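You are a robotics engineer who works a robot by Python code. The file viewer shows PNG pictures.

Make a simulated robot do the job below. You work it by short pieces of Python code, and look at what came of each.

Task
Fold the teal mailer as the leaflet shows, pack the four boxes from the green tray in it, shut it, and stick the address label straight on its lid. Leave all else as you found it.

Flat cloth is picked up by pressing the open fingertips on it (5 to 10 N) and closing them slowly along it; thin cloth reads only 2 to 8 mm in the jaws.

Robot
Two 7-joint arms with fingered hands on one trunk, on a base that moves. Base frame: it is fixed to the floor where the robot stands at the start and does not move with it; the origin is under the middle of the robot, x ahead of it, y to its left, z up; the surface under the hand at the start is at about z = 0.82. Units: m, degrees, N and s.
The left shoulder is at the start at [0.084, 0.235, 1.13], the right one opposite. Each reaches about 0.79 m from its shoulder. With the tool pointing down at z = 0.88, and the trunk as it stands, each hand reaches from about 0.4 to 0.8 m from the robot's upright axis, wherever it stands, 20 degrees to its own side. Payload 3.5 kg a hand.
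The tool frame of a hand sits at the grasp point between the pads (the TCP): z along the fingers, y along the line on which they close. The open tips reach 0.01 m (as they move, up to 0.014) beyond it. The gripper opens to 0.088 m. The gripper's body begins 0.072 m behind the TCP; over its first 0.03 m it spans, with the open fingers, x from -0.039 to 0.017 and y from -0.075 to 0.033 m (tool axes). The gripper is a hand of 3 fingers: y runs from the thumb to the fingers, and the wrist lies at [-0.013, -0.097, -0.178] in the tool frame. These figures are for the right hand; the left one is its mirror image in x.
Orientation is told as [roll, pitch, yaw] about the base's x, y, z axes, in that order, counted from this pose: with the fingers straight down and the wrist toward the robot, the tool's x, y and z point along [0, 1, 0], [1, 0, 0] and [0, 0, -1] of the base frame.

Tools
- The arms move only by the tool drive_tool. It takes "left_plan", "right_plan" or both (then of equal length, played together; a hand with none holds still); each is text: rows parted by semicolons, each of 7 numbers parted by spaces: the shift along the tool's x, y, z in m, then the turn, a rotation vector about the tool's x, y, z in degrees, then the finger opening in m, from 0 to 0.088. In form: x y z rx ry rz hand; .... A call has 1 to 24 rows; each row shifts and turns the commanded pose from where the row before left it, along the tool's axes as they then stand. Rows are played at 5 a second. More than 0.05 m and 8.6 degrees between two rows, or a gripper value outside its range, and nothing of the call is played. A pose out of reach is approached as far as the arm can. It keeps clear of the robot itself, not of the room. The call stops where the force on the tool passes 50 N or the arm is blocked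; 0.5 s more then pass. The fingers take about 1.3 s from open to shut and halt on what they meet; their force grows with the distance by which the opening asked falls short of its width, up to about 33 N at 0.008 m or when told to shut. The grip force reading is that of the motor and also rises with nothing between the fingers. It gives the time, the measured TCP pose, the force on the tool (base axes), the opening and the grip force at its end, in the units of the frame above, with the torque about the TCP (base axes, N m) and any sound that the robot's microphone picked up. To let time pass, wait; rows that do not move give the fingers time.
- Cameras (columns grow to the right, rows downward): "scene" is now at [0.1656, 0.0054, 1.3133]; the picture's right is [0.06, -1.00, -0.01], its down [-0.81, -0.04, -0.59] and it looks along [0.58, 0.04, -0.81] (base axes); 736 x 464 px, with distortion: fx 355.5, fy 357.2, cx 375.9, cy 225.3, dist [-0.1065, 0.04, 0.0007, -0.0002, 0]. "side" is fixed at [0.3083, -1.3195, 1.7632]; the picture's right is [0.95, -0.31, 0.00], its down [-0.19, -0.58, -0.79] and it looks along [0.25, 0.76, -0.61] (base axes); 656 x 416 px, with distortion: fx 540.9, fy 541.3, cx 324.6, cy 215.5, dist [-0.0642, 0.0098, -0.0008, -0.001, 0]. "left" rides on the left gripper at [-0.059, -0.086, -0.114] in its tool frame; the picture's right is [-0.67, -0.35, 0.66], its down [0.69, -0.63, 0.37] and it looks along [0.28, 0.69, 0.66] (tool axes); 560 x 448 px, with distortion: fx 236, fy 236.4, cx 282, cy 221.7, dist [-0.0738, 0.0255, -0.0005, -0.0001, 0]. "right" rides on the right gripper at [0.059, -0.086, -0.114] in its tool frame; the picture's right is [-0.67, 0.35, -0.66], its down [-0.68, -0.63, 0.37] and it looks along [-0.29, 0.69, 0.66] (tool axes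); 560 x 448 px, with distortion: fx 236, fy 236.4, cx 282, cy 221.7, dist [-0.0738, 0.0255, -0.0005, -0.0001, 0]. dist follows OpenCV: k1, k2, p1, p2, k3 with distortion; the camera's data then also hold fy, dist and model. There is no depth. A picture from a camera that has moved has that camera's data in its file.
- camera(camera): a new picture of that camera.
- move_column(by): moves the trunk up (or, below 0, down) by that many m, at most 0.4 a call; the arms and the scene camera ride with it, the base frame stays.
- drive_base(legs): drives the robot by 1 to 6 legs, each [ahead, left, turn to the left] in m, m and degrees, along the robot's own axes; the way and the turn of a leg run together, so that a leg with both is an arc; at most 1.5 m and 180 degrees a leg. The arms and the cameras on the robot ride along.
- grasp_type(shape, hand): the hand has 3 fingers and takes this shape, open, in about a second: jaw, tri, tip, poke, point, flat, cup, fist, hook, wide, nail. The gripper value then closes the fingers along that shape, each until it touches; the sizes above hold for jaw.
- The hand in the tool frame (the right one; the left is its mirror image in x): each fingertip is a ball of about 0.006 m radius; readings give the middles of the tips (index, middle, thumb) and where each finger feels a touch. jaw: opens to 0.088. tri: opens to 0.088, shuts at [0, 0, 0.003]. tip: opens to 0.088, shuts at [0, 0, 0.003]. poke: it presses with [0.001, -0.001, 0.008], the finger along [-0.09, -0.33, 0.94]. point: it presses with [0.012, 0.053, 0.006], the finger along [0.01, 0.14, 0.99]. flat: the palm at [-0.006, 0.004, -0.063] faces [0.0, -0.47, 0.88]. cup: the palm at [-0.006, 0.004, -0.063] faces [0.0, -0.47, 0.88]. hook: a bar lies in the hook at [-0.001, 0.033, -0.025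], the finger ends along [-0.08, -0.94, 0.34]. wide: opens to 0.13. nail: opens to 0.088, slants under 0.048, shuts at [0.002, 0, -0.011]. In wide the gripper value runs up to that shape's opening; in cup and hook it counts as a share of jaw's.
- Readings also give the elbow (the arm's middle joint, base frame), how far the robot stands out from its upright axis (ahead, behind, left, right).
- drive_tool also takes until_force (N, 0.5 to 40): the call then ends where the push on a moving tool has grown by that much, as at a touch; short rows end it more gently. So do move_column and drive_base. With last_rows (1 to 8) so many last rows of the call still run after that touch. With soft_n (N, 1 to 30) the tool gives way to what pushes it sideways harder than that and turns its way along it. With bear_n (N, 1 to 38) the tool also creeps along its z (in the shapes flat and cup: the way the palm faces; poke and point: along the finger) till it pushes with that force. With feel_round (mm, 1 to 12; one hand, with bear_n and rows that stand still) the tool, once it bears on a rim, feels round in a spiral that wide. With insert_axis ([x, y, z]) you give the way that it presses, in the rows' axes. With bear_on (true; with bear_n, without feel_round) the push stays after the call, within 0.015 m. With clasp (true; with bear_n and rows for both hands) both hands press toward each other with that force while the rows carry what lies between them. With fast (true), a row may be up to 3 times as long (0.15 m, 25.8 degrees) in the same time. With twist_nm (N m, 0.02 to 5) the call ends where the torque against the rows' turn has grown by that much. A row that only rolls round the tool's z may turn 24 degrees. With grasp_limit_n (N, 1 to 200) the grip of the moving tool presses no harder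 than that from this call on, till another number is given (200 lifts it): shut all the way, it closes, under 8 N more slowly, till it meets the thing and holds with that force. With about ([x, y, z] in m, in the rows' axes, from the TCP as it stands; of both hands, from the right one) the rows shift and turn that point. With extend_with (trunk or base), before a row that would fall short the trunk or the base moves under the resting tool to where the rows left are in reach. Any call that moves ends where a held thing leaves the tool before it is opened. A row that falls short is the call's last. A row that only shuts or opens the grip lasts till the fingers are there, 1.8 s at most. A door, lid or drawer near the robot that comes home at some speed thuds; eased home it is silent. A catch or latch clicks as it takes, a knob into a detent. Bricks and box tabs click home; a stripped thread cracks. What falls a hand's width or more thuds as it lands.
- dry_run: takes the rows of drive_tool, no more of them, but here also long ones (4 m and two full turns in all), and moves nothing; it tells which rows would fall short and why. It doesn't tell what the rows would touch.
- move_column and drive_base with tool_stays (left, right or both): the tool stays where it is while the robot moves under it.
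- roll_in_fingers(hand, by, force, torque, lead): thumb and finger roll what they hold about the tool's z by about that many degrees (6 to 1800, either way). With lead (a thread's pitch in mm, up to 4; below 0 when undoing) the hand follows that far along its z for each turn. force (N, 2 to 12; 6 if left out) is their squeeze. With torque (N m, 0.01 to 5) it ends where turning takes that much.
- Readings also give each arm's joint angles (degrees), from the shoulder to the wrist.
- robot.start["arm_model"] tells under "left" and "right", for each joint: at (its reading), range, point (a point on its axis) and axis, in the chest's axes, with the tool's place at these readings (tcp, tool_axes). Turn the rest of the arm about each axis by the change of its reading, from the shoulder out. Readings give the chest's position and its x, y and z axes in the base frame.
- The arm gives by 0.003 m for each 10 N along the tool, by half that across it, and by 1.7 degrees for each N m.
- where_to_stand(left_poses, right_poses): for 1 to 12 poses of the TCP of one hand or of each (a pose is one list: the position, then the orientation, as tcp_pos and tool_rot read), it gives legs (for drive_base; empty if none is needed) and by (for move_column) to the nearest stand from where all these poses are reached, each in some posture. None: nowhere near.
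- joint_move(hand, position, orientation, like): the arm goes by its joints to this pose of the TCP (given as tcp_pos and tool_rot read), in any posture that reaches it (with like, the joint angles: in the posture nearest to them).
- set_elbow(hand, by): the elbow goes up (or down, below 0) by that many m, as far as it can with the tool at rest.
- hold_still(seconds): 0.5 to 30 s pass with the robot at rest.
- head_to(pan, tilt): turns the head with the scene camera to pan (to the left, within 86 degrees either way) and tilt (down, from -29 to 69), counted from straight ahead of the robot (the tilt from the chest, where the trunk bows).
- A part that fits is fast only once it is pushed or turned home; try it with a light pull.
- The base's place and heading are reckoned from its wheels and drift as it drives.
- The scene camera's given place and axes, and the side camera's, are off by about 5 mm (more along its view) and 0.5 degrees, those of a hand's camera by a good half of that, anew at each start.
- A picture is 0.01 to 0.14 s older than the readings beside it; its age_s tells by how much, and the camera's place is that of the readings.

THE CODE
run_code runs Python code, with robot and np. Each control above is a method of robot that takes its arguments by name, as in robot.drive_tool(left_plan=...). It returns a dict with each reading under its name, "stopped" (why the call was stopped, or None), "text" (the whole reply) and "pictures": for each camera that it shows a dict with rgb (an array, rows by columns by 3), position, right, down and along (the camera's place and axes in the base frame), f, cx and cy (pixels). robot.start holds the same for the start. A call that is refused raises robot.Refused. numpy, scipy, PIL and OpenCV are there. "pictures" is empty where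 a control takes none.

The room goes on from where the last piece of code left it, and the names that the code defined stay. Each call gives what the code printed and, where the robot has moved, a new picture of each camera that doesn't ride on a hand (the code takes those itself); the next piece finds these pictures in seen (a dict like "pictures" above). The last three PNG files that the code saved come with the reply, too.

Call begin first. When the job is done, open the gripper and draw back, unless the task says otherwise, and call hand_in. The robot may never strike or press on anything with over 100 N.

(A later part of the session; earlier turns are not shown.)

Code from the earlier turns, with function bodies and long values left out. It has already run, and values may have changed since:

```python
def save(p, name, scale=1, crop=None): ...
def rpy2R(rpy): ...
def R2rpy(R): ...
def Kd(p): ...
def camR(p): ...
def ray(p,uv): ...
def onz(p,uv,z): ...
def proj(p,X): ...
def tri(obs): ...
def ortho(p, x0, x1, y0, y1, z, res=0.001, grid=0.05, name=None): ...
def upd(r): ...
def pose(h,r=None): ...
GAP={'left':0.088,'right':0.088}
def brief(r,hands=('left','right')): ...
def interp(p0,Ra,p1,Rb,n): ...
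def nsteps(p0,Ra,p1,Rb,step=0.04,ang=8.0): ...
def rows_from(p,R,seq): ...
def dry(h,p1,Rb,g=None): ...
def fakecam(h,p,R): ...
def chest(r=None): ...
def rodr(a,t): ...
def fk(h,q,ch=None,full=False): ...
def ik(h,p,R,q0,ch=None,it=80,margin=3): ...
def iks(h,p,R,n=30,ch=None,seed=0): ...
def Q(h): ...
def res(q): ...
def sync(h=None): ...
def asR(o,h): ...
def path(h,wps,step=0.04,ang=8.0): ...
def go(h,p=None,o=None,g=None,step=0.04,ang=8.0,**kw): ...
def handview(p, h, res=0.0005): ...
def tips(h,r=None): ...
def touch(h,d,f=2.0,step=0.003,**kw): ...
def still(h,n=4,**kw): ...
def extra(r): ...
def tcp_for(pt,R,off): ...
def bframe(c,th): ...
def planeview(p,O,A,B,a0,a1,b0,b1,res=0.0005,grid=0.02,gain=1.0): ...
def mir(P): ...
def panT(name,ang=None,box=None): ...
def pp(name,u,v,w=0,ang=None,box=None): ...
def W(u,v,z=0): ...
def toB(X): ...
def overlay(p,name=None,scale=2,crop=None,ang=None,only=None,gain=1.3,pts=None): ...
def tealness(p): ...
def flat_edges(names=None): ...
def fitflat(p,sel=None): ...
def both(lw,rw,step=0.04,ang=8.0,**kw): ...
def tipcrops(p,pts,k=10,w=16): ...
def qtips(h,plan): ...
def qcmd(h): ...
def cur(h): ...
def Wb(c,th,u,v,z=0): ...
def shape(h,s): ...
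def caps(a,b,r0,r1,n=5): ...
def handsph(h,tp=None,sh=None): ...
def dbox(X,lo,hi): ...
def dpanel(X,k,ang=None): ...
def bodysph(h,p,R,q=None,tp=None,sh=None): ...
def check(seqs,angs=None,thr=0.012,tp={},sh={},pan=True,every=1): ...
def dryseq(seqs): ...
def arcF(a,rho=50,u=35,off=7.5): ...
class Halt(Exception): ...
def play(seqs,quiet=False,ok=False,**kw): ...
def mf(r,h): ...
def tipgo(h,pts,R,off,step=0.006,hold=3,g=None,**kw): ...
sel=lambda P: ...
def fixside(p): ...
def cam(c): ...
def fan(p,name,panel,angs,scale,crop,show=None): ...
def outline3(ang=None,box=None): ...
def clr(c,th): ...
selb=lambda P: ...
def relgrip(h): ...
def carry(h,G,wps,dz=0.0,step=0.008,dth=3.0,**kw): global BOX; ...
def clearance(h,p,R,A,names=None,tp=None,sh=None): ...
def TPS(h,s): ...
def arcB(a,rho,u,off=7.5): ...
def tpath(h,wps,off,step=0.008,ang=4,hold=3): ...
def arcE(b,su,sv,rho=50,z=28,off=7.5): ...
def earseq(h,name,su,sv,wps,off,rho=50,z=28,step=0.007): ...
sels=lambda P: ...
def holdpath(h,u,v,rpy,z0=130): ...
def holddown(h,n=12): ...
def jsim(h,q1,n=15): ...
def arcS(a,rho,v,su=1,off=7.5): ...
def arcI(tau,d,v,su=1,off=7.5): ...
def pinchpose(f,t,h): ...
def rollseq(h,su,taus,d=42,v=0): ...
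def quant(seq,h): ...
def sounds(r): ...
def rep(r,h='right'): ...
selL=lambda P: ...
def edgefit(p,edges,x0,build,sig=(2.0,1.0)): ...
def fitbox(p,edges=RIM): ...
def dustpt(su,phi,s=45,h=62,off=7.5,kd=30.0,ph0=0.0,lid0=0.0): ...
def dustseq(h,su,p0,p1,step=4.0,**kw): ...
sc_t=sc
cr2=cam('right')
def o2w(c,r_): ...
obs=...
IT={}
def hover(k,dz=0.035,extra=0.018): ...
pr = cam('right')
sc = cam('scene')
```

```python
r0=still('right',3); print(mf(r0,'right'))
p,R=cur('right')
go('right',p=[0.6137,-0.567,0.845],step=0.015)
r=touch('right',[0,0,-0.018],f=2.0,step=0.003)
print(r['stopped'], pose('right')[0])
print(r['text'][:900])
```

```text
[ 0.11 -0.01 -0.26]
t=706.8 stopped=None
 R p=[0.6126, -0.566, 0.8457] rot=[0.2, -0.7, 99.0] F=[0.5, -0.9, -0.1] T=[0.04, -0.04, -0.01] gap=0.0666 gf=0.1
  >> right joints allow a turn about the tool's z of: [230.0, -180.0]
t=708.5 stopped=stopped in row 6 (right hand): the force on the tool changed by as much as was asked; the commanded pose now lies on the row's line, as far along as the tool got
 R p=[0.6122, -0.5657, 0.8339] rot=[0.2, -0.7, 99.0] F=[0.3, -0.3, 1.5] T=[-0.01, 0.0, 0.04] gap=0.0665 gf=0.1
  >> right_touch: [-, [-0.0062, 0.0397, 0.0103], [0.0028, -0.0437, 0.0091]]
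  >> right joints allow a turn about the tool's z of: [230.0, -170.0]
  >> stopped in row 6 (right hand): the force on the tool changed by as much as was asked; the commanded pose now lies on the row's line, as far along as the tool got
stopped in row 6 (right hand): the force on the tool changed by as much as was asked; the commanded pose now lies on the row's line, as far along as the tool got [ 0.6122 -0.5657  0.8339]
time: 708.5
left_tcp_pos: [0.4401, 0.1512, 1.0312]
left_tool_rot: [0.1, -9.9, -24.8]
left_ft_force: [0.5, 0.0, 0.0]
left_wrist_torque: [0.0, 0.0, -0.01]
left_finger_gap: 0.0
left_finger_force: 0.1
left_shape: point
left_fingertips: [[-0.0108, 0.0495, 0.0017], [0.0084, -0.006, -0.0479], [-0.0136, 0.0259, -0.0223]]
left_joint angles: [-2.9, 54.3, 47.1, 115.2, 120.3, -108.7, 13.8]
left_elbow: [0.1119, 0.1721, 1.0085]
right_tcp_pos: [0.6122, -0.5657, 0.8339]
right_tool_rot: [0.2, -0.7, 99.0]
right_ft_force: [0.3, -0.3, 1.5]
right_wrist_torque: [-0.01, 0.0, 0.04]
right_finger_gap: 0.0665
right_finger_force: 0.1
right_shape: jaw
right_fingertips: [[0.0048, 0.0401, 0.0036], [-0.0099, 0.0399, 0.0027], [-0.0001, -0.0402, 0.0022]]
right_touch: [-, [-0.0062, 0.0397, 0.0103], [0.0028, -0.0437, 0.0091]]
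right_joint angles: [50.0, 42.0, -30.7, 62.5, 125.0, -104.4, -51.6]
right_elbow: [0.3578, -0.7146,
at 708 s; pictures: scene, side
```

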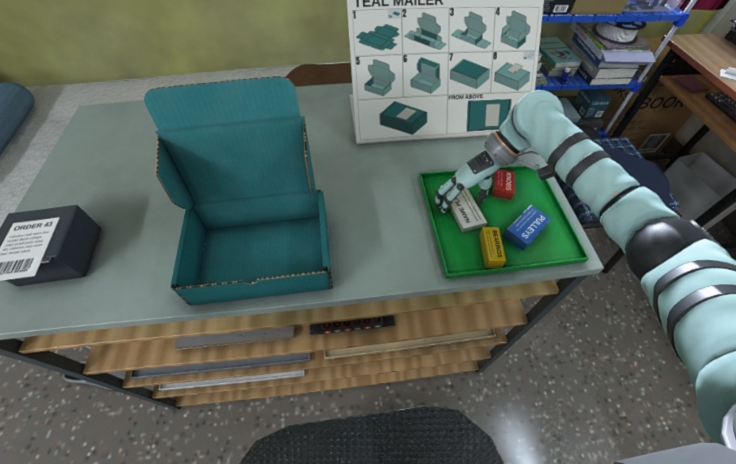

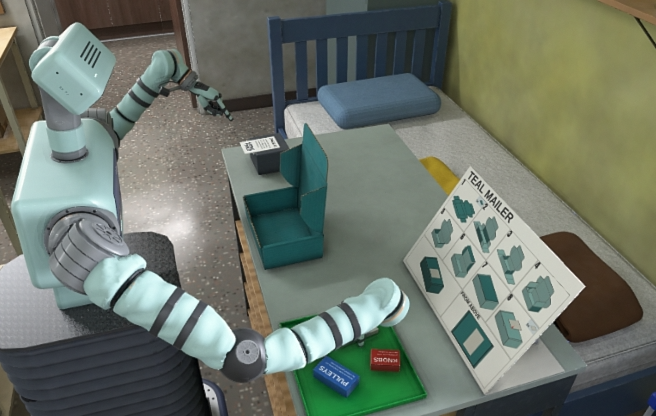

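```python
p,R=cur('right'); print(p)
pz=pose('right')[0][2]
go('right',p=[p[0],p[1],p[2]+0.0015],quiet=True)
p,R=cur('right')
r=play({'right':[(p,R,0.058),(p,R,0.05),(p,R,0.0),(p,R,0.0),(p,R,0.0)]},ok=True,grasp_limit_n=12)
print(r['right_fingertips'], r.get('right_touch'))
```

```text
[ 0.6131 -0.5668  0.8336]
t=711.2 stopped=None
 R p=[0.6133, -0.5666, 0.8351] rot=[0.2, -0.7, 99.0] F=[0.1, 0.2, 0.9] T=[0.01, 0.04, 0.0] gap=0.0448 gf=11.9
  >> left_mean force: [0.04, -0.02, -0.18]
  >> right_mean force: [0.02, -0.26, 0.13]
  >> right_touch: [[0.0052, 0.0251, 0.0027], [-0.0086, 0.0248, 0.0028], [0.0, -0.0245, 0.002]]
  >> right joints allow a turn about the tool's z of: [230.0, -170.0]
[[0.0049, 0.0283, 0.0035], [-0.0087, 0.0292, 0.0027], [0.0009, -0.0285, 0.002]] [[0.0052, 0.0251, 0.0027], [-0.0086, 0.0248, 0.0028], [0.0, -0.0245, 0.002]]
at 711 s; pictures: scene, side
```

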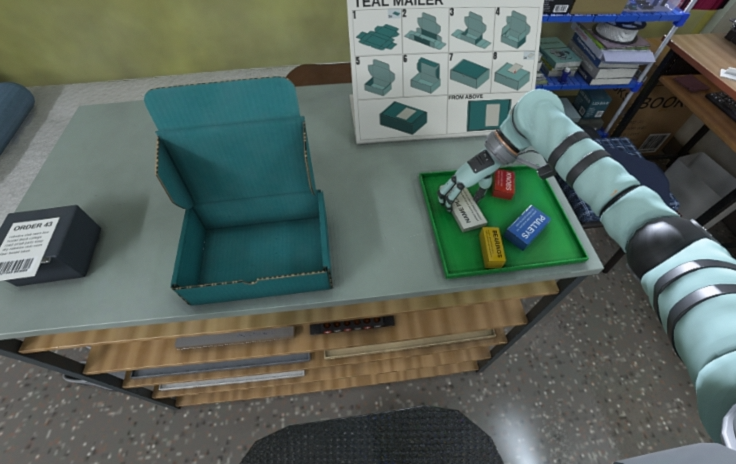

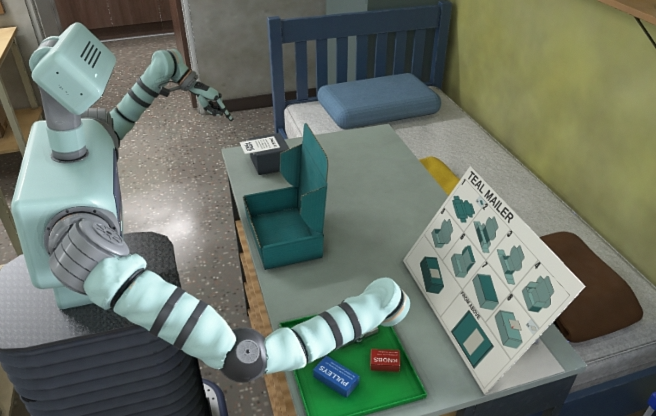

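```python
p,R=cur('right')
go('right',p=p+[0,0,0.03],step=0.01)
r=still('right',5); print(mf(r,'right'), r['right_wrist_torque'])
pr=cam('right'); save(pr['rgb'],'r.png')
```

```text
t=712.2 stopped=None
 R p=[0.6146, -0.5675, 0.8651] rot=[0.2, -0.7, 99.0] F=[-0.7, -0.3, -0.8] T=[-0.02, 0.01, 0.02] gap=0.0440 gf=12.1
  >> right_touch: [[0.0055, 0.025, 0.0023], [-0.0088, 0.0254, 0.0027], [0.0003, -0.0249, 0.0018]]
  >> right joints allow a turn about the tool's z of: [170.0, -180.0]
[-0.11  0.02 -0.43] [0.0, 0.01, 0.03]
at 713 s; pictures: scene, side, r.png
```

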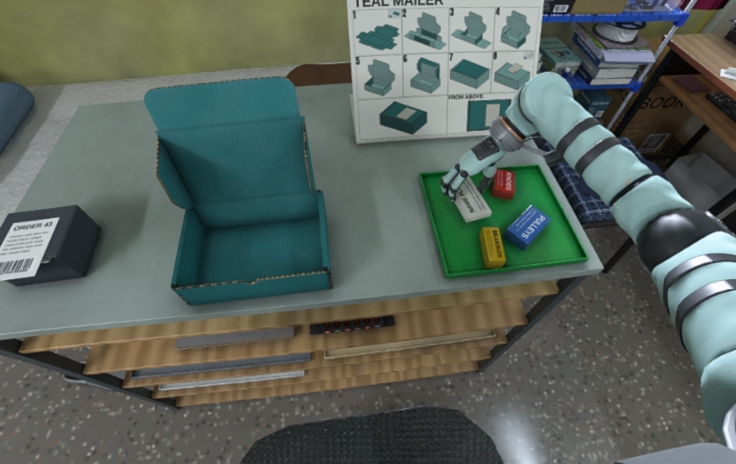

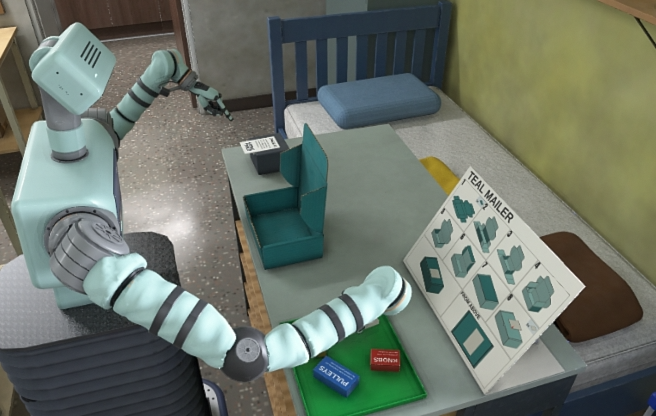

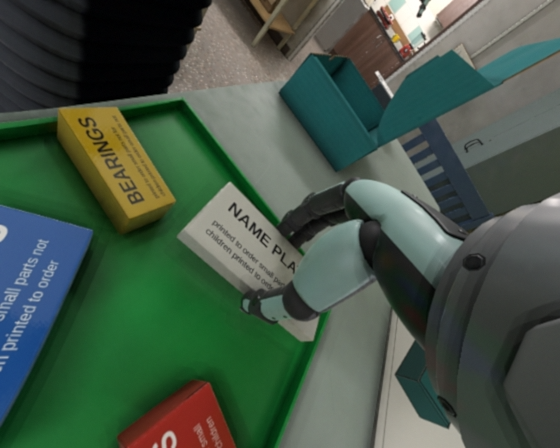

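```python
p,R=cur('right')
g=0.0
seq=path('right',[((0.60,-0.56,0.96),(0,-1,99),g),((0.50,-0.42,0.96),(0,-1,0.3),g),((0.50,-0.154,0.95),(0,-1,0.3),g),((0.572,-0.154,0.93),(0,-1,0.3),g)],step=0.035,ang=7)
print(len(seq))
print(dryseq({'right':seq}))
```

```text
29
every row is in reach
None
at 713 s; pictures: scene, side
```

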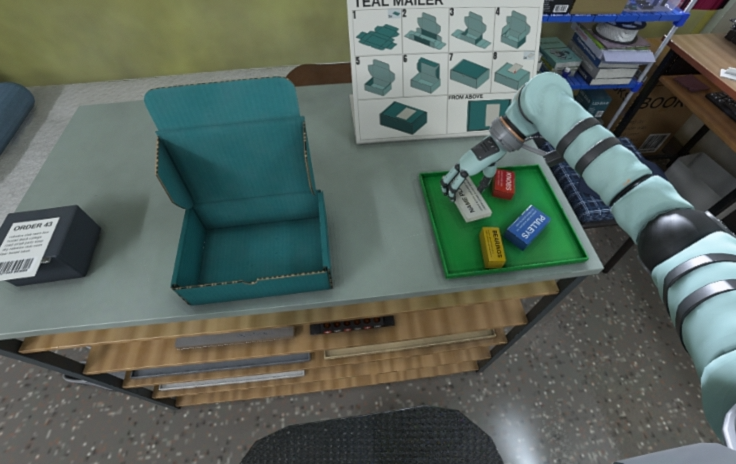

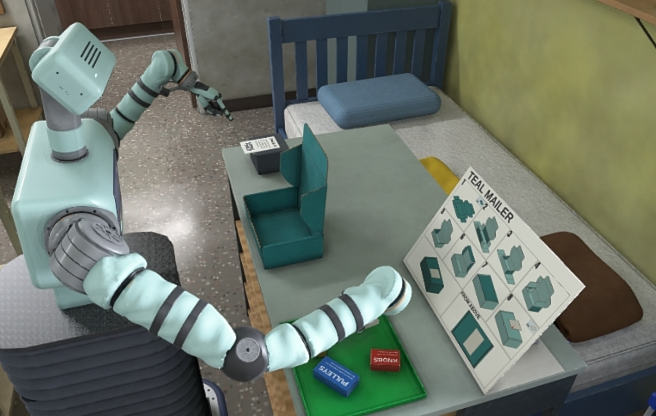

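```python
r=play({'right':seq})
pr=cam('right'); save(pr['rgb'],'r.png')
```

```text
t=720.8 stopped=None
 R p=[0.5714, -0.1539, 0.9288] rot=[-0.1, -1.2, 0.4] F=[0.2, 0.3, -0.1] T=[0.05, 0.0, 0.0] gap=0.0440 gf=12.1
  >> right_touch: [[0.0046, 0.0247, 0.0032], [-0.0094, 0.025, 0.0031], [0.0002, -0.0247, 0.0019]]
  >> right joints allow a turn about the tool's z of: [30.0, -120.0]
at 721 s; pictures: scene, side, r.png
```

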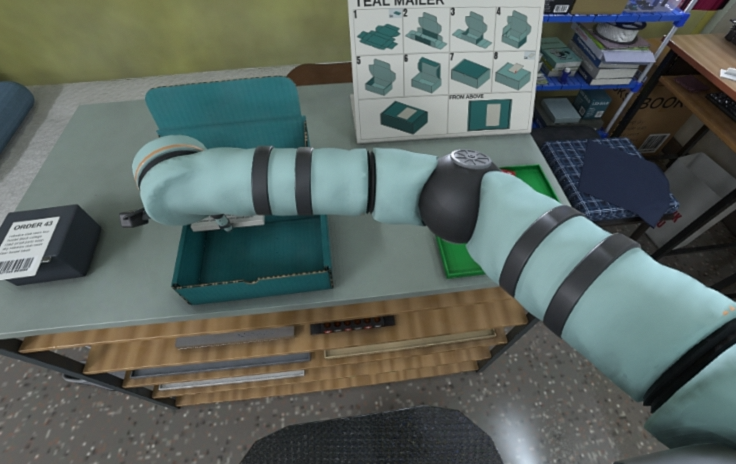

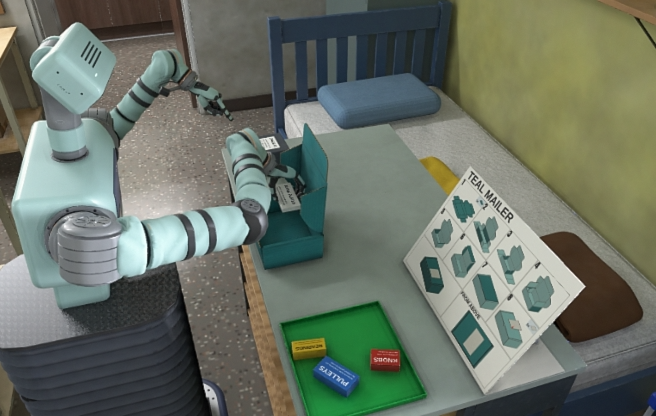

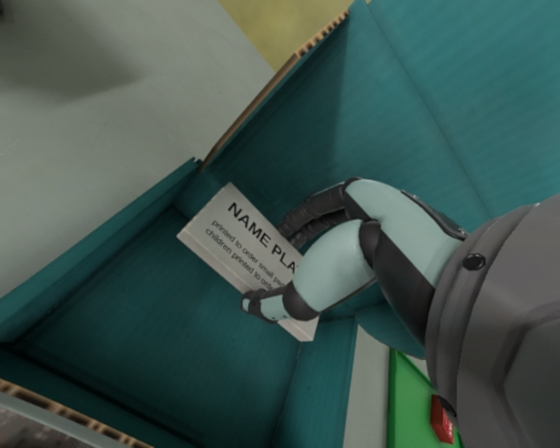

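```python
print(r['right_elbow'])
r=touch('right',[0,0,-0.085],f=3.0,step=0.005)
print(r['right_elbow'])
pr=cam('right'); save(pr['rgb'],'r.png')
```

```text
[0.4161, -0.451, 1.0979]
t=724.7 stopped=None
 R p=[0.5707, -0.1547, 0.843] rot=[-0.2, -1.3, 0.4] F=[0.8, -0.1, 0.0] T=[0.0, 0.02, 0.0] gap=0.0443 gf=11.9
  >> right_touch: [[0.0051, 0.0236, 0.0035], [-0.0087, 0.0241, 0.0021], [-0.0006, -0.0262, 0.0028]]
  >> right joints allow a turn about the tool's z of: [20.0, -60.0]
[0.4176, -0.4396, 1.1047]
at 725 s; pictures: scene, side, r.png
```

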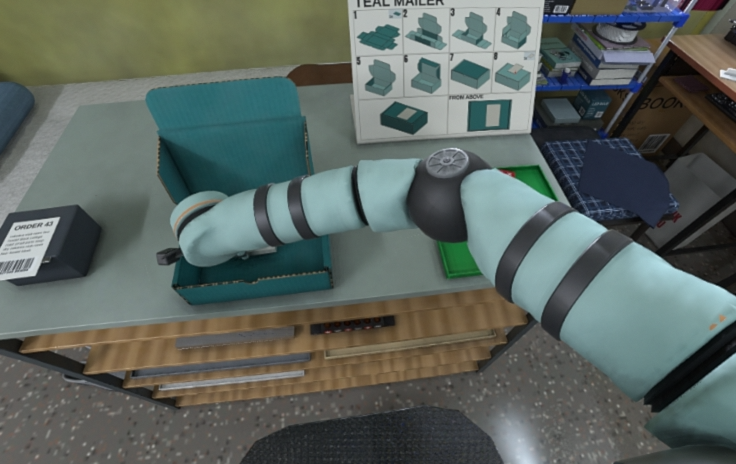

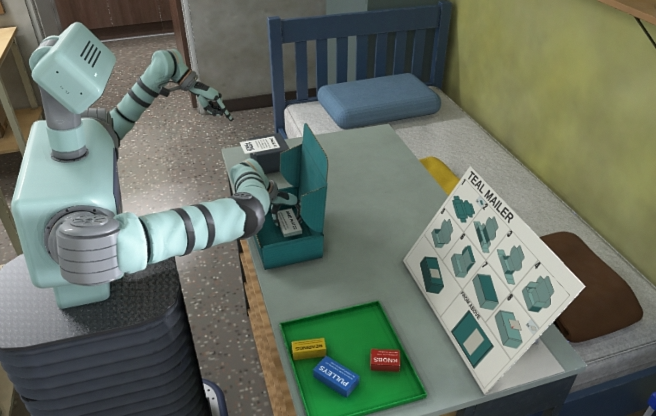

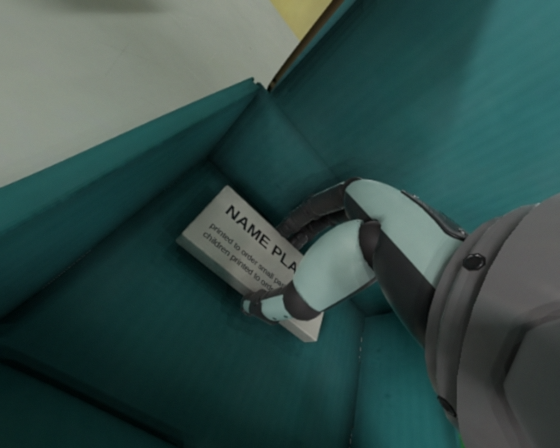

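```python
r=touch('right',[0,0,-0.016],f=2.5,step=0.002)
p,R=cur('right')
if r['stopped']:
    r=play({'right':[(p,R,0.050),(p,R,0.056),(p,R,0.056)]},ok=True)
```

```text
t=726.7 stopped=stopped in row 7 (right hand): the force on the tool changed by as much as was asked; the commanded pose now lies on the row's line, as far along as the tool got
 R p=[0.5715, -0.1556, 0.8335] rot=[-0.2, -1.1, 0.4] F=[-0.2, 0.1, -1.2] T=[-0.01, 0.0, 0.03] gap=0.0438 gf=12.2
  >> right_touch: [[0.0045, 0.0251, 0.004], [-0.0081, 0.0248, 0.0033], [0.0003, -0.0254, 0.0029]]
  >> right joints allow a turn about the tool's z of: [20.0, -60.0]
  >> stopped in row 7 (right hand): the force on the tool changed by as much as was asked; the commanded pose now lies on the row's line, as far along as the tool got
t=728.4 stopped=None
 R p=[0.572, -0.1551, 0.8343] rot=[-0.1, -1.1, 0.4] F=[-0.1, 0.3, 0.4] T=[0.0, 0.01, -0.02] gap=0.0490 gf=0.0
  >> left_mean force: [0.07, -0.03, 0.0]
  >> right_mean force: [-0.3, -0.04, 0.45]
  >> right_touch: [[0.0046, 0.0254, 0.0035], [-0.0089, 0.0259, 0.0031], [0.0005, -0.0261, 0.0035]]
  >> right joints allow a turn about the tool's z of: [20.0, -60.0]
at 729 s; pictures: scene, side
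```

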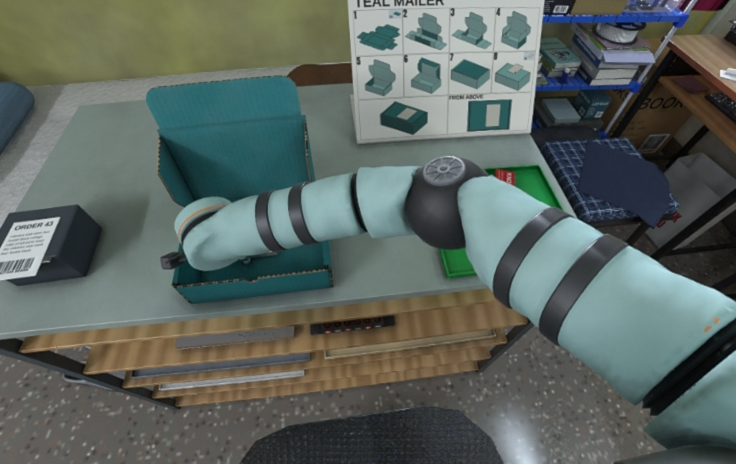

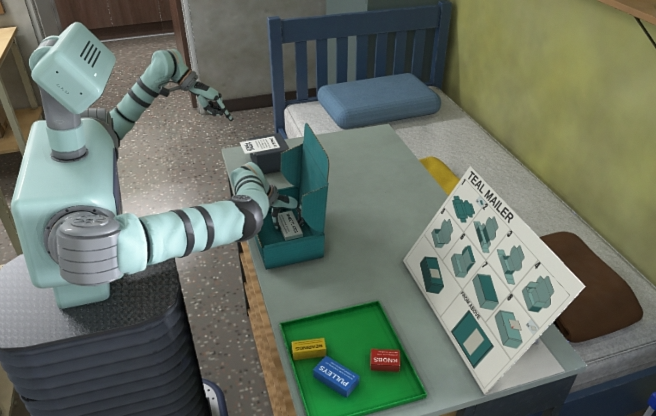

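```python
p,R=cur('right')
r=play({'right':[(p,R,0.060)]*4},ok=True)
print(r['right_fingertips'])
```

```text
t=729.6 stopped=None
 R p=[0.5725, -0.155, 0.8341] rot=[0.0, -1.1, 0.3] F=[-0.1, 1.0, 0.4] T=[-0.01, -0.04, -0.02] gap=0.0589 gf=0.1
  >> left_mean force: [-0.14, 0.15, 0.04]
  >> right_mean force: [-0.11, 0.16, 0.08]
  >> right joints allow a turn about the tool's z of: [20.0, -60.0]
[[0.0048, 0.0361, 0.0029], [-0.009, 0.0349, 0.0028], [-0.0007, -0.0367, 0.0014]]
at 730 s; pictures: scene, side
```

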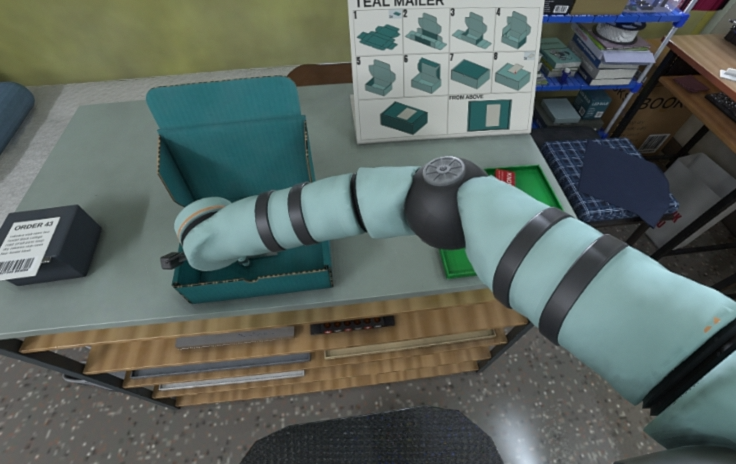

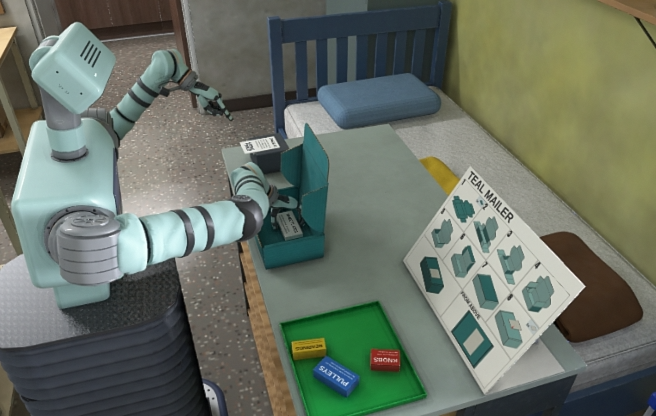

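```python
def out_of_box(g=None):
    p,R=cur('right'); g=GAP['right'] if g is None else g
    seq=path('right',[((p[0],p[1],0.93),R,g)],step=0.02)
    play({'right':seq},quiet=True)
def to_item(k,dz=0.03,extra=0.018):
    p,R=cur('right'); it=IT[k]; g=it['w']+extra; yaw=it['yaw']+90; c=it['c']
    seq=path('right',[((0.50,p[1],0.95),(0,-1,0.3),g),((0.50,-0.42,0.96),(0,-1,0.3),g),((c[0],c[1]+0.002,0.95),(0,-1,yaw),g),((c[0],c[1]+0.002,c[2]+dz),(0,-1,yaw),g)],step=0.035,ang=7)
    dryseq({'right':seq})
    return play({'right':seq})
def showitem(k,name='r.png'):
    import cv2
    pr=cam('right'); im=pr['rgb'].copy()
    im=cv2.resize(im,None,fx=2,fy=2,interpolation=cv2.INTER_CUBIC)
    it=IT[k]; a=np.radians(it['yaw']); e1=np.array([np.cos(a),np.sin(a),0]); e2=np.array([-np.sin(a),np.cos(a),0])
    for s,t in [(1,1),(1,-1),(-1,-1),(-1,1)]:
        q=np.ravel(proj(pr,it['c']+s*e1*it['L']/2+t*e2*it['w']/2))
        cv2.circle(im,(int(q[0]*2+.5),int(q[1]*2+.5)),4,(255,0,255),1)
    from PIL import Image; Image.fromarray(im).save(name)
out_of_box()
r=to_item('blue')
showitem('blue')
```

```text
every row is in reach
t=736.3 stopped=None
 R p=[0.5436, -0.6719, 0.8772] rot=[0.0, -1.0, 35.4] F=[0.3, 0.6, -0.1] T=[0.0, -0.02, -0.02] gap=0.0592 gf=0.0
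  >> right joints allow a turn about the tool's z of: [0.0, 0.0]
at 736 s; pictures: scene, side, r.png
```

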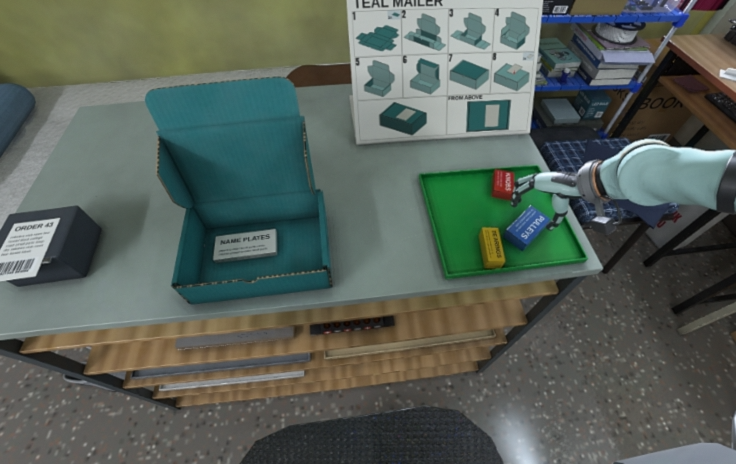

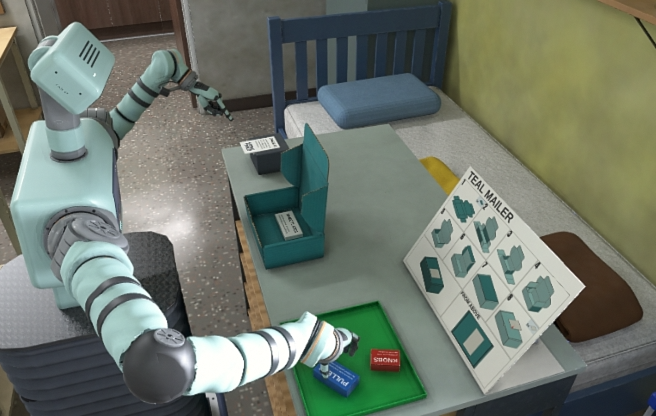

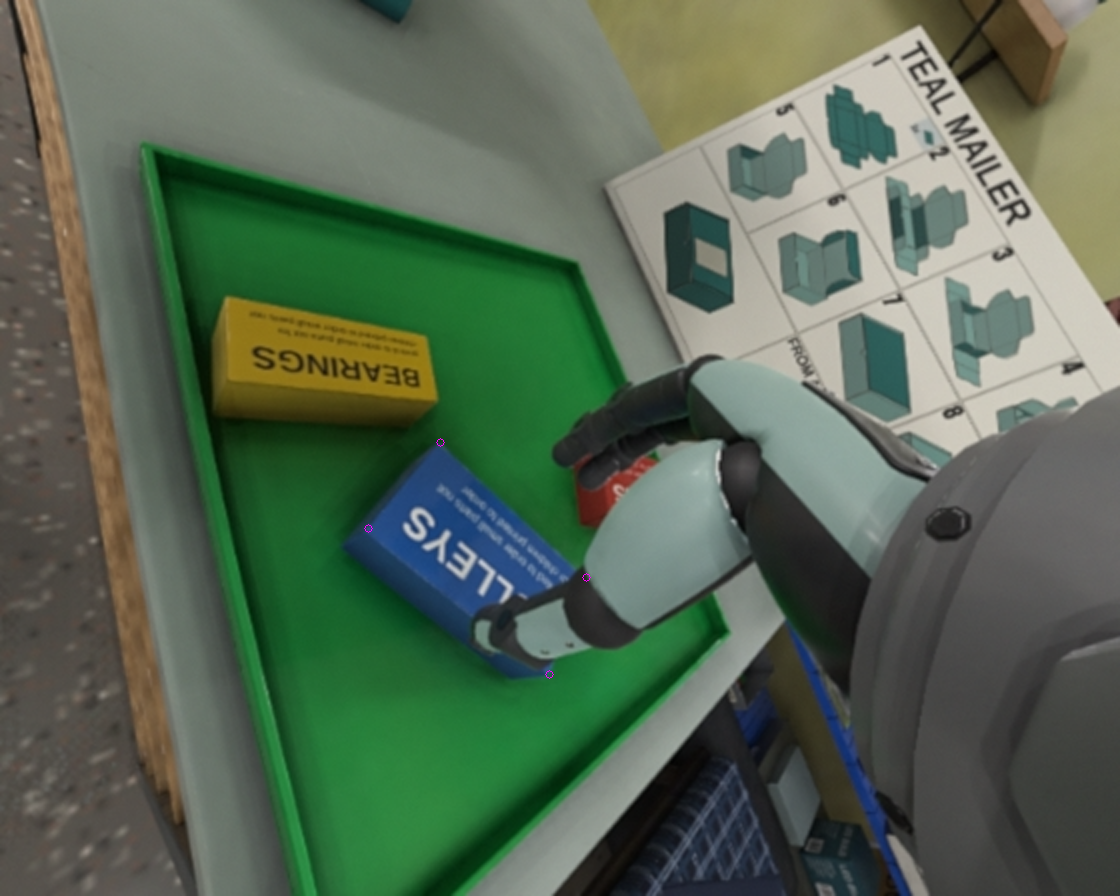

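```python
print(Q('right'))
def grab(k,z,lim=12):
    it=IT[k]; c=it['c']; p,R=cur('right')
    r=touch('right',[c[0]-p[0],c[1]+0.0005-p[1],z-p[2]],f=2.5,step=0.005)
    assert not r['stopped']
    p,R=cur('right'); w=it['w']
    r=play({'right':[(p,R,w+0.008),(p,R,w),(p,R,0.0),(p,R,0.0),(p,R,0.0)]},ok=True,grasp_limit_n=lim)
    go('right',p=p+[0,0,0.03],step=0.01,quiet=True)
    r=still('right',5); print('F',mf(r,'right'),r['right_finger_gap'],r.get('right_touch'))
    return r
r=grab('blue',0.847)
pr=cam('right'); save(pr['rgb'],'r.png')
```

```text
[ 61.5  92.  -82.  108.9  99.6 -24.4  -1.5]
t=738.2 stopped=None
 R p=[0.5452, -0.6739, 0.8471] rot=[0.0, -1.0, 35.4] F=[0.0, -0.3, 0.4] T=[0.01, 0.01, -0.01] gap=0.0592 gf=0.2
  >> right joints allow a turn about the tool's z of: [0.0, 0.0]
t=739.8 stopped=None
 R p=[0.5452, -0.6739, 0.8472] rot=[0.0, -1.0, 35.4] F=[-0.5, 0.4, 0.0] T=[-0.04, 0.01, 0.01] gap=0.0404 gf=12.1
  >> left_mean force: [-0.1, 0.0, -0.01]
  >> right_mean force: [-0.09, -0.07, 0.13]
  >> right_touch: [[0.0052, 0.0237, 0.0032], [-0.0085, 0.0236, 0.0033], [0.0007, -0.0217, 0.0016]]
  >> right joints allow a turn about the tool's z of: [0.0, 0.0]
F [-0.04 -0.26 -0.53] 0.04 [[0.005, 0.0247, 0.0023], [-0.0094, 0.024, 0.0028], [0.0004, -0.0211, 0.0019]]
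at 742 s; pictures: scene, side, r.png
```

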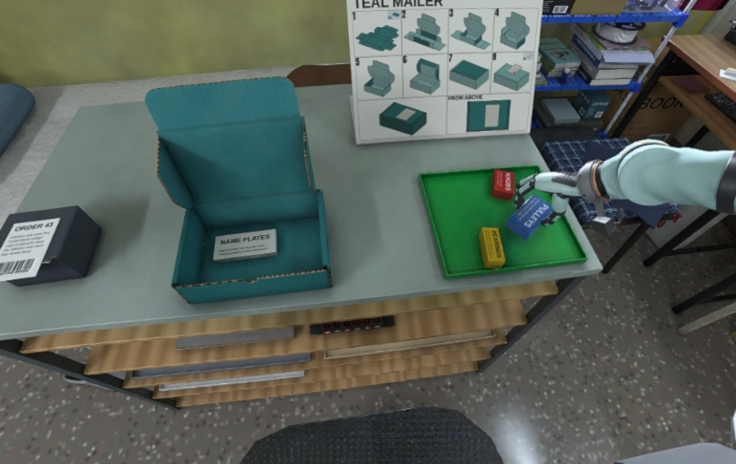

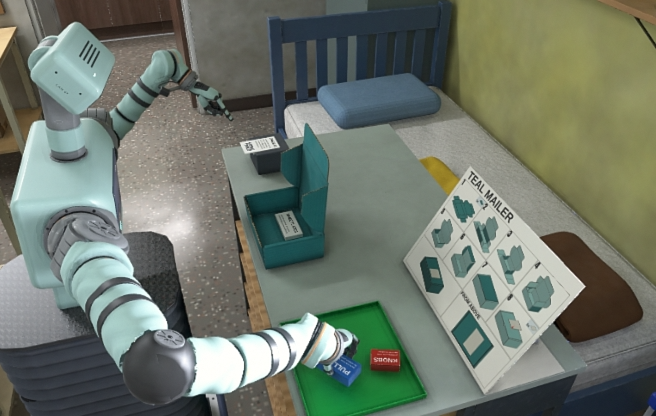

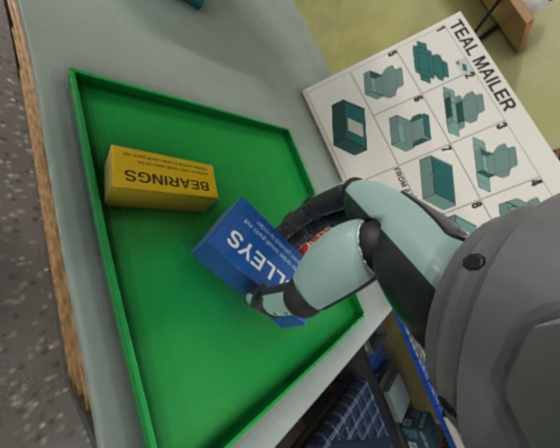

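```python
def to_box(x,y,zdown):
    p,R=cur('right'); g=0.0
    seq=path('right',[((p[0],p[1],0.96),R,g),((0.50,-0.42,0.96),(0,-1,0.3),g),((0.50,y,0.95),(0,-1,0.3),g),((x,y,0.935),(0,-1,0.3),g)],step=0.035,ang=7)
    dryseq({'right':seq})
    play({'right':seq})
    r=touch('right',[0,0,zdown-0.935],f=2.5,step=0.005)
    return r
r=to_box(0.520,-0.148,0.862)
pr=cam('right'); save(pr['rgb'],'r.png')
```

```text
every row is in reach
t=747.2 stopped=None
 R p=[0.5208, -0.1468, 0.9341] rot=[0.0, -0.8, 0.5] F=[0.3, -0.3, -1.0] T=[0.0, 0.01, -0.02] gap=0.0399 gf=12.0
  >> right_touch: [[0.0042, 0.0244, 0.0033], [-0.009, 0.024, 0.0034], [-0.0005, -0.0211, 0.0019]]
  >> right joints allow a turn about the tool's z of: [30.0, -140.0]
t=750.5 stopped=None
 R p=[0.5208, -0.1486, 0.8627] rot=[0.0, -0.8, 0.5] F=[0.5, -0.7, -0.5] T=[0.0, 0.01, 0.03] gap=0.0399 gf=12.2
  >> right_touch: [[0.0039, 0.0241, 0.0033], [-0.009, 0.0239, 0.003], [-0.0002, -0.021, 0.0023]]
  >> right joints allow a turn about the tool's z of: [30.0, -70.0]
at 751 s; pictures: scene, side, r.png
```

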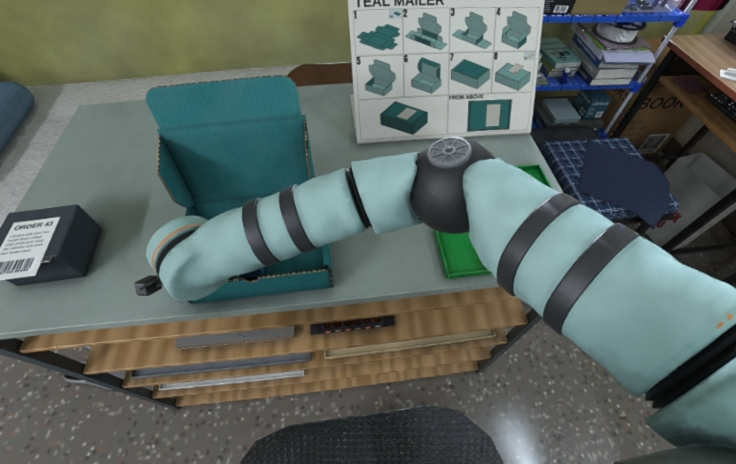

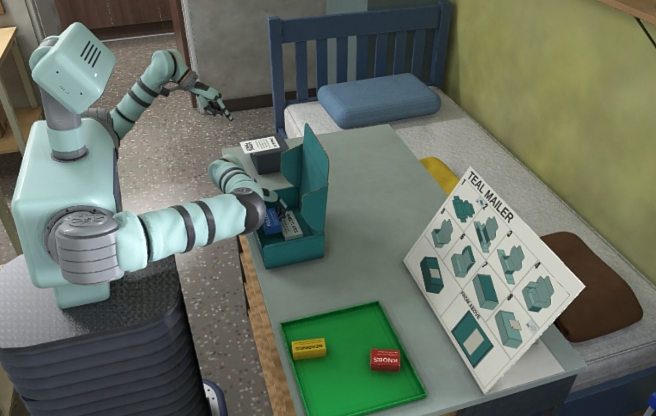

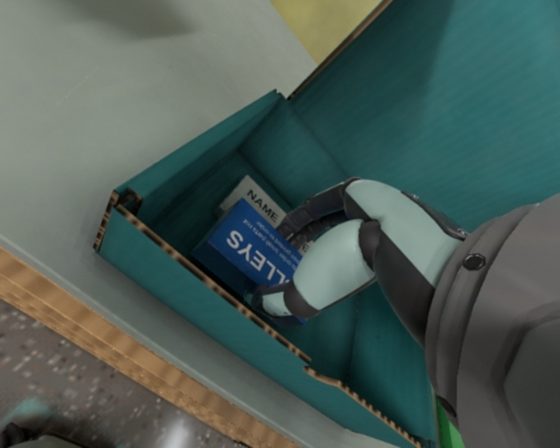

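```python
r=touch('right',[0,0,-0.022],f=2.5,step=0.002)
print(pose('right')[0])
```

```text
t=753.0 stopped=stopped in row 10 (right hand): the force on the tool changed by as much as was asked; the commanded pose now lies on the row's line, as far along as the tool got
 R p=[0.5199, -0.1484, 0.8457] rot=[0.0, -0.8, 0.5] F=[-1.3, -0.5, 0.1] T=[-0.01, 0.01, -0.01] gap=0.0396 gf=12.0
  >> right_touch: [[0.0063, 0.0248, 0.004], [-0.0085, 0.0243, 0.0025], [-0.0015, -0.0217, 0.0018]]
  >> right joints allow a turn about the tool's z of: [30.0, -70.0]
  >> stopped in row 10 (right hand): the force on the tool changed by as much as was asked; the commanded pose now lies on the row's line, as far along as the tool got
[ 0.5199 -0.1484  0.8457]
at 753 s; pictures: scene, side
```

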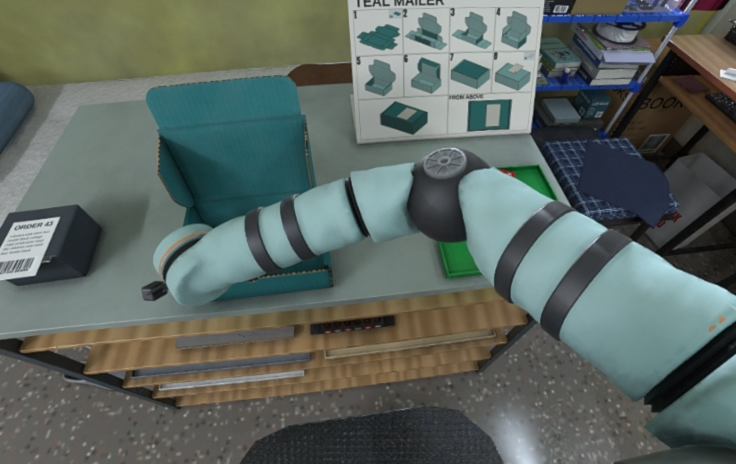

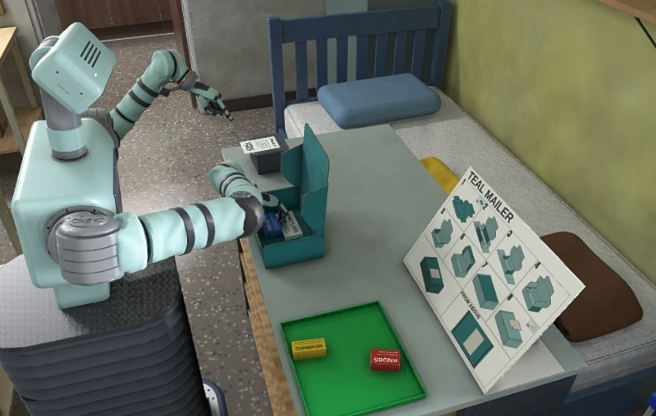

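```python
p,R=cur('right')
r=play({'right':[(p,R,0.047),(p,R,0.053)]+[(p,R,0.053)]*5},ok=True)
assert not r.get('right_touch') or all(t in (None,'-') for t in r['right_touch']), r.get('right_touch')
out_of_box()
r=to_item('red')
showitem('red')
```

```text
t=755.1 stopped=None
 R p=[0.5212, -0.1475, 0.8453] rot=[0.0, -0.8, 0.5] F=[0.4, 0.0, -0.4] T=[-0.01, 0.02, -0.01] gap=0.0535 gf=0.1
  >> left_mean force: [-0.17, 0.06, 0.17]
  >> right_mean force: [0.01, 0.05, 0.15]
  >> right joints allow a turn about the tool's z of: [30.0, -70.0]
every row is in reach
t=762.2 stopped=None
 R p=[0.655, -0.6638, 0.876] rot=[0.0, -0.9, 70.7] F=[0.3, -0.3, 0.8] T=[-0.02, 0.02, -0.02] gap=0.0569 gf=0.1
  >> right joints allow a turn about the tool's z of: [40.0, -30.0]
at 762 s; pictures: scene, side, r.png
```

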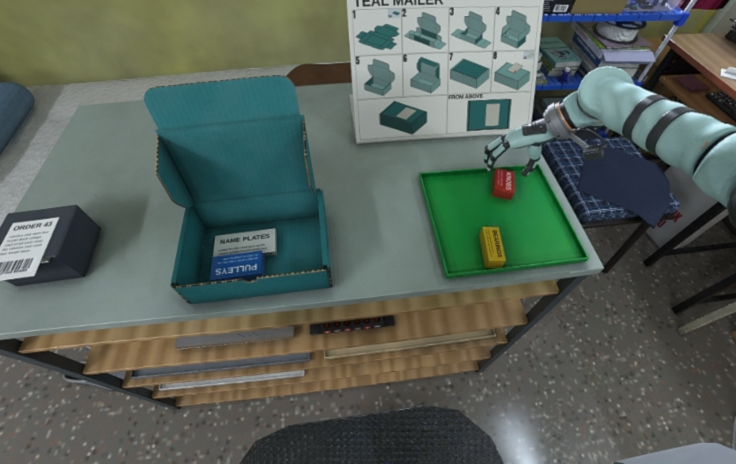

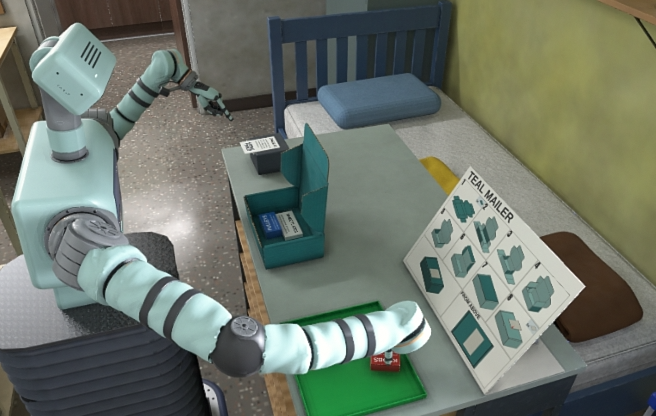

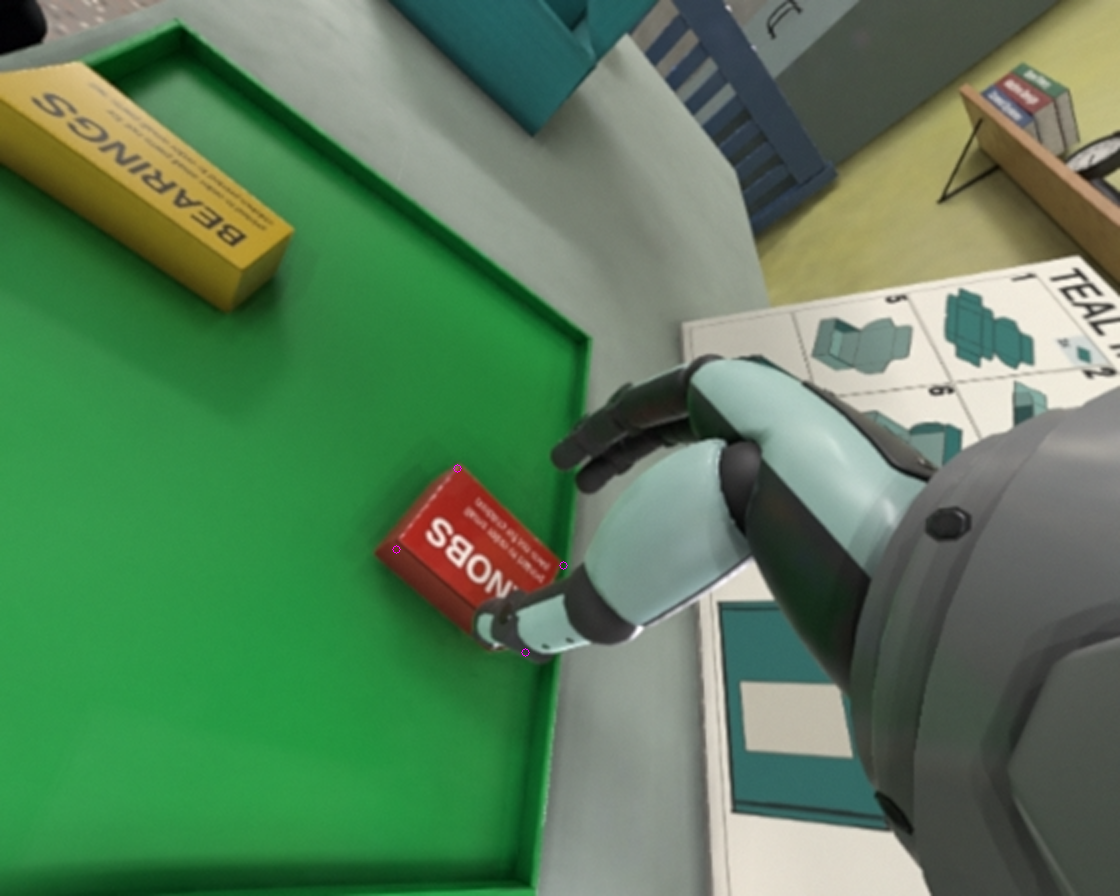

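```python
r=grab('red',0.841)
sc=cam('scene')
ortho(sc,0.46,0.64,-0.32,-0.05,0.834,res=0.0004,grid=0.02,name='o.png')
```

```text
t=764.0 stopped=None
 R p=[0.6538, -0.6667, 0.8396] rot=[0.0, -0.9, 70.7] F=[-0.1, 0.0, 0.1] T=[0.01, -0.02, -0.02] gap=0.0569 gf=0.0
  >> right joints allow a turn about the tool's z of: [40.0, -20.0]
t=766.2 stopped=None
 R p=[0.6539, -0.6667, 0.8401] rot=[0.0, -0.9, 70.7] F=[0.1, 0.1, 0.8] T=[0.01, -0.01, 0.03] gap=0.0345 gf=11.8
  >> left_mean force: [-0.29, 0.23, -0.12]
  >> right_mean force: [0.11, -0.1, 0.01]
  >> right_touch: [[0.0049, 0.0215, 0.0035], [-0.0091, 0.0209, 0.0029], [-0.0006, -0.0194, 0.0027]]
  >> right joints allow a turn about the tool's z of: [40.0, -20.0]
F [ 0.08  0.13 -0.15] 0.0341 [[0.0046, 0.0206, 0.0032], [-0.0092, 0.0214, 0.0034], [0.0002, -0.019, 0.0031]]
at 768 s; pictures: scene, side, o.png
```

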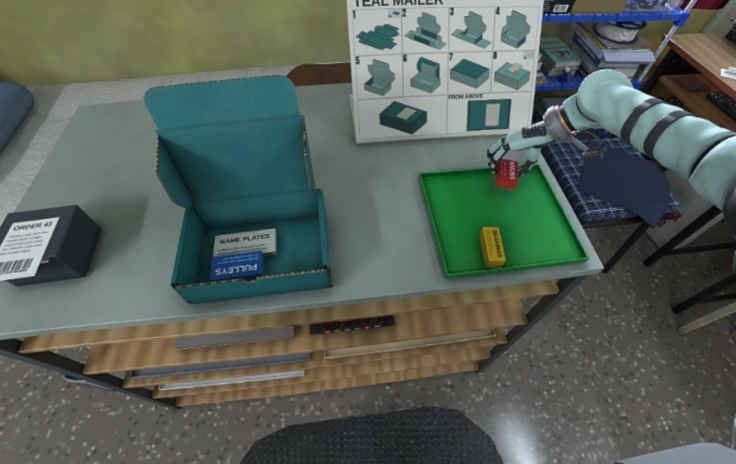

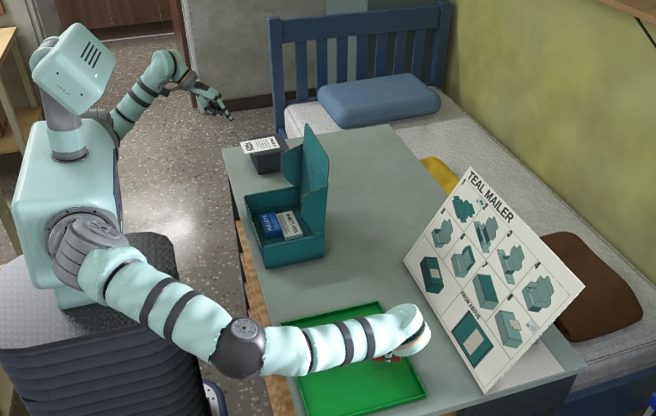

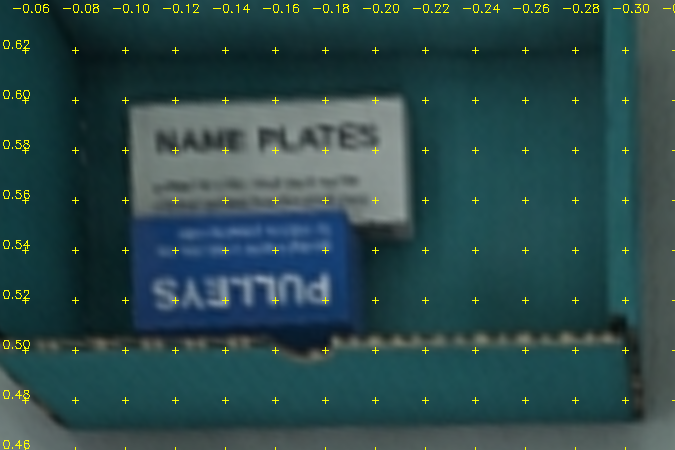

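```python
r=to_box(0.572,-0.246,0.853)
pr=cam('right'); save(pr['rgb'],'r.png')
```

```text
every row is in reach
t=773.3 stopped=None
 R p=[0.5722, -0.2441, 0.9348] rot=[0.0, -0.9, 0.4] F=[-0.2, -0.6, 0.2] T=[-0.01, 0.02, 0.0] gap=0.0344 gf=11.6
  >> right_touch: [[0.0041, 0.0212, 0.0034], [-0.0093, 0.0209, 0.0025], [0.0001, -0.0193, 0.0031]]
  >> right joints allow a turn about the tool's z of: [50.0, -150.0]
t=777.2 stopped=None
 R p=[0.5703, -0.2456, 0.8524] rot=[0.0, -0.9, 0.4] F=[0.5, 0.9, -0.9] T=[0.04, -0.01, -0.01] gap=0.0344 gf=11.8
  >> right_touch: [[0.005, 0.0202, 0.0023], [-0.01, 0.021, 0.0034], [0.0, -0.019, 0.0019]]
  >> right joints allow a turn about the tool's z of: [50.0, -60.0]
at 777 s; pictures: scene, side, r.png
```

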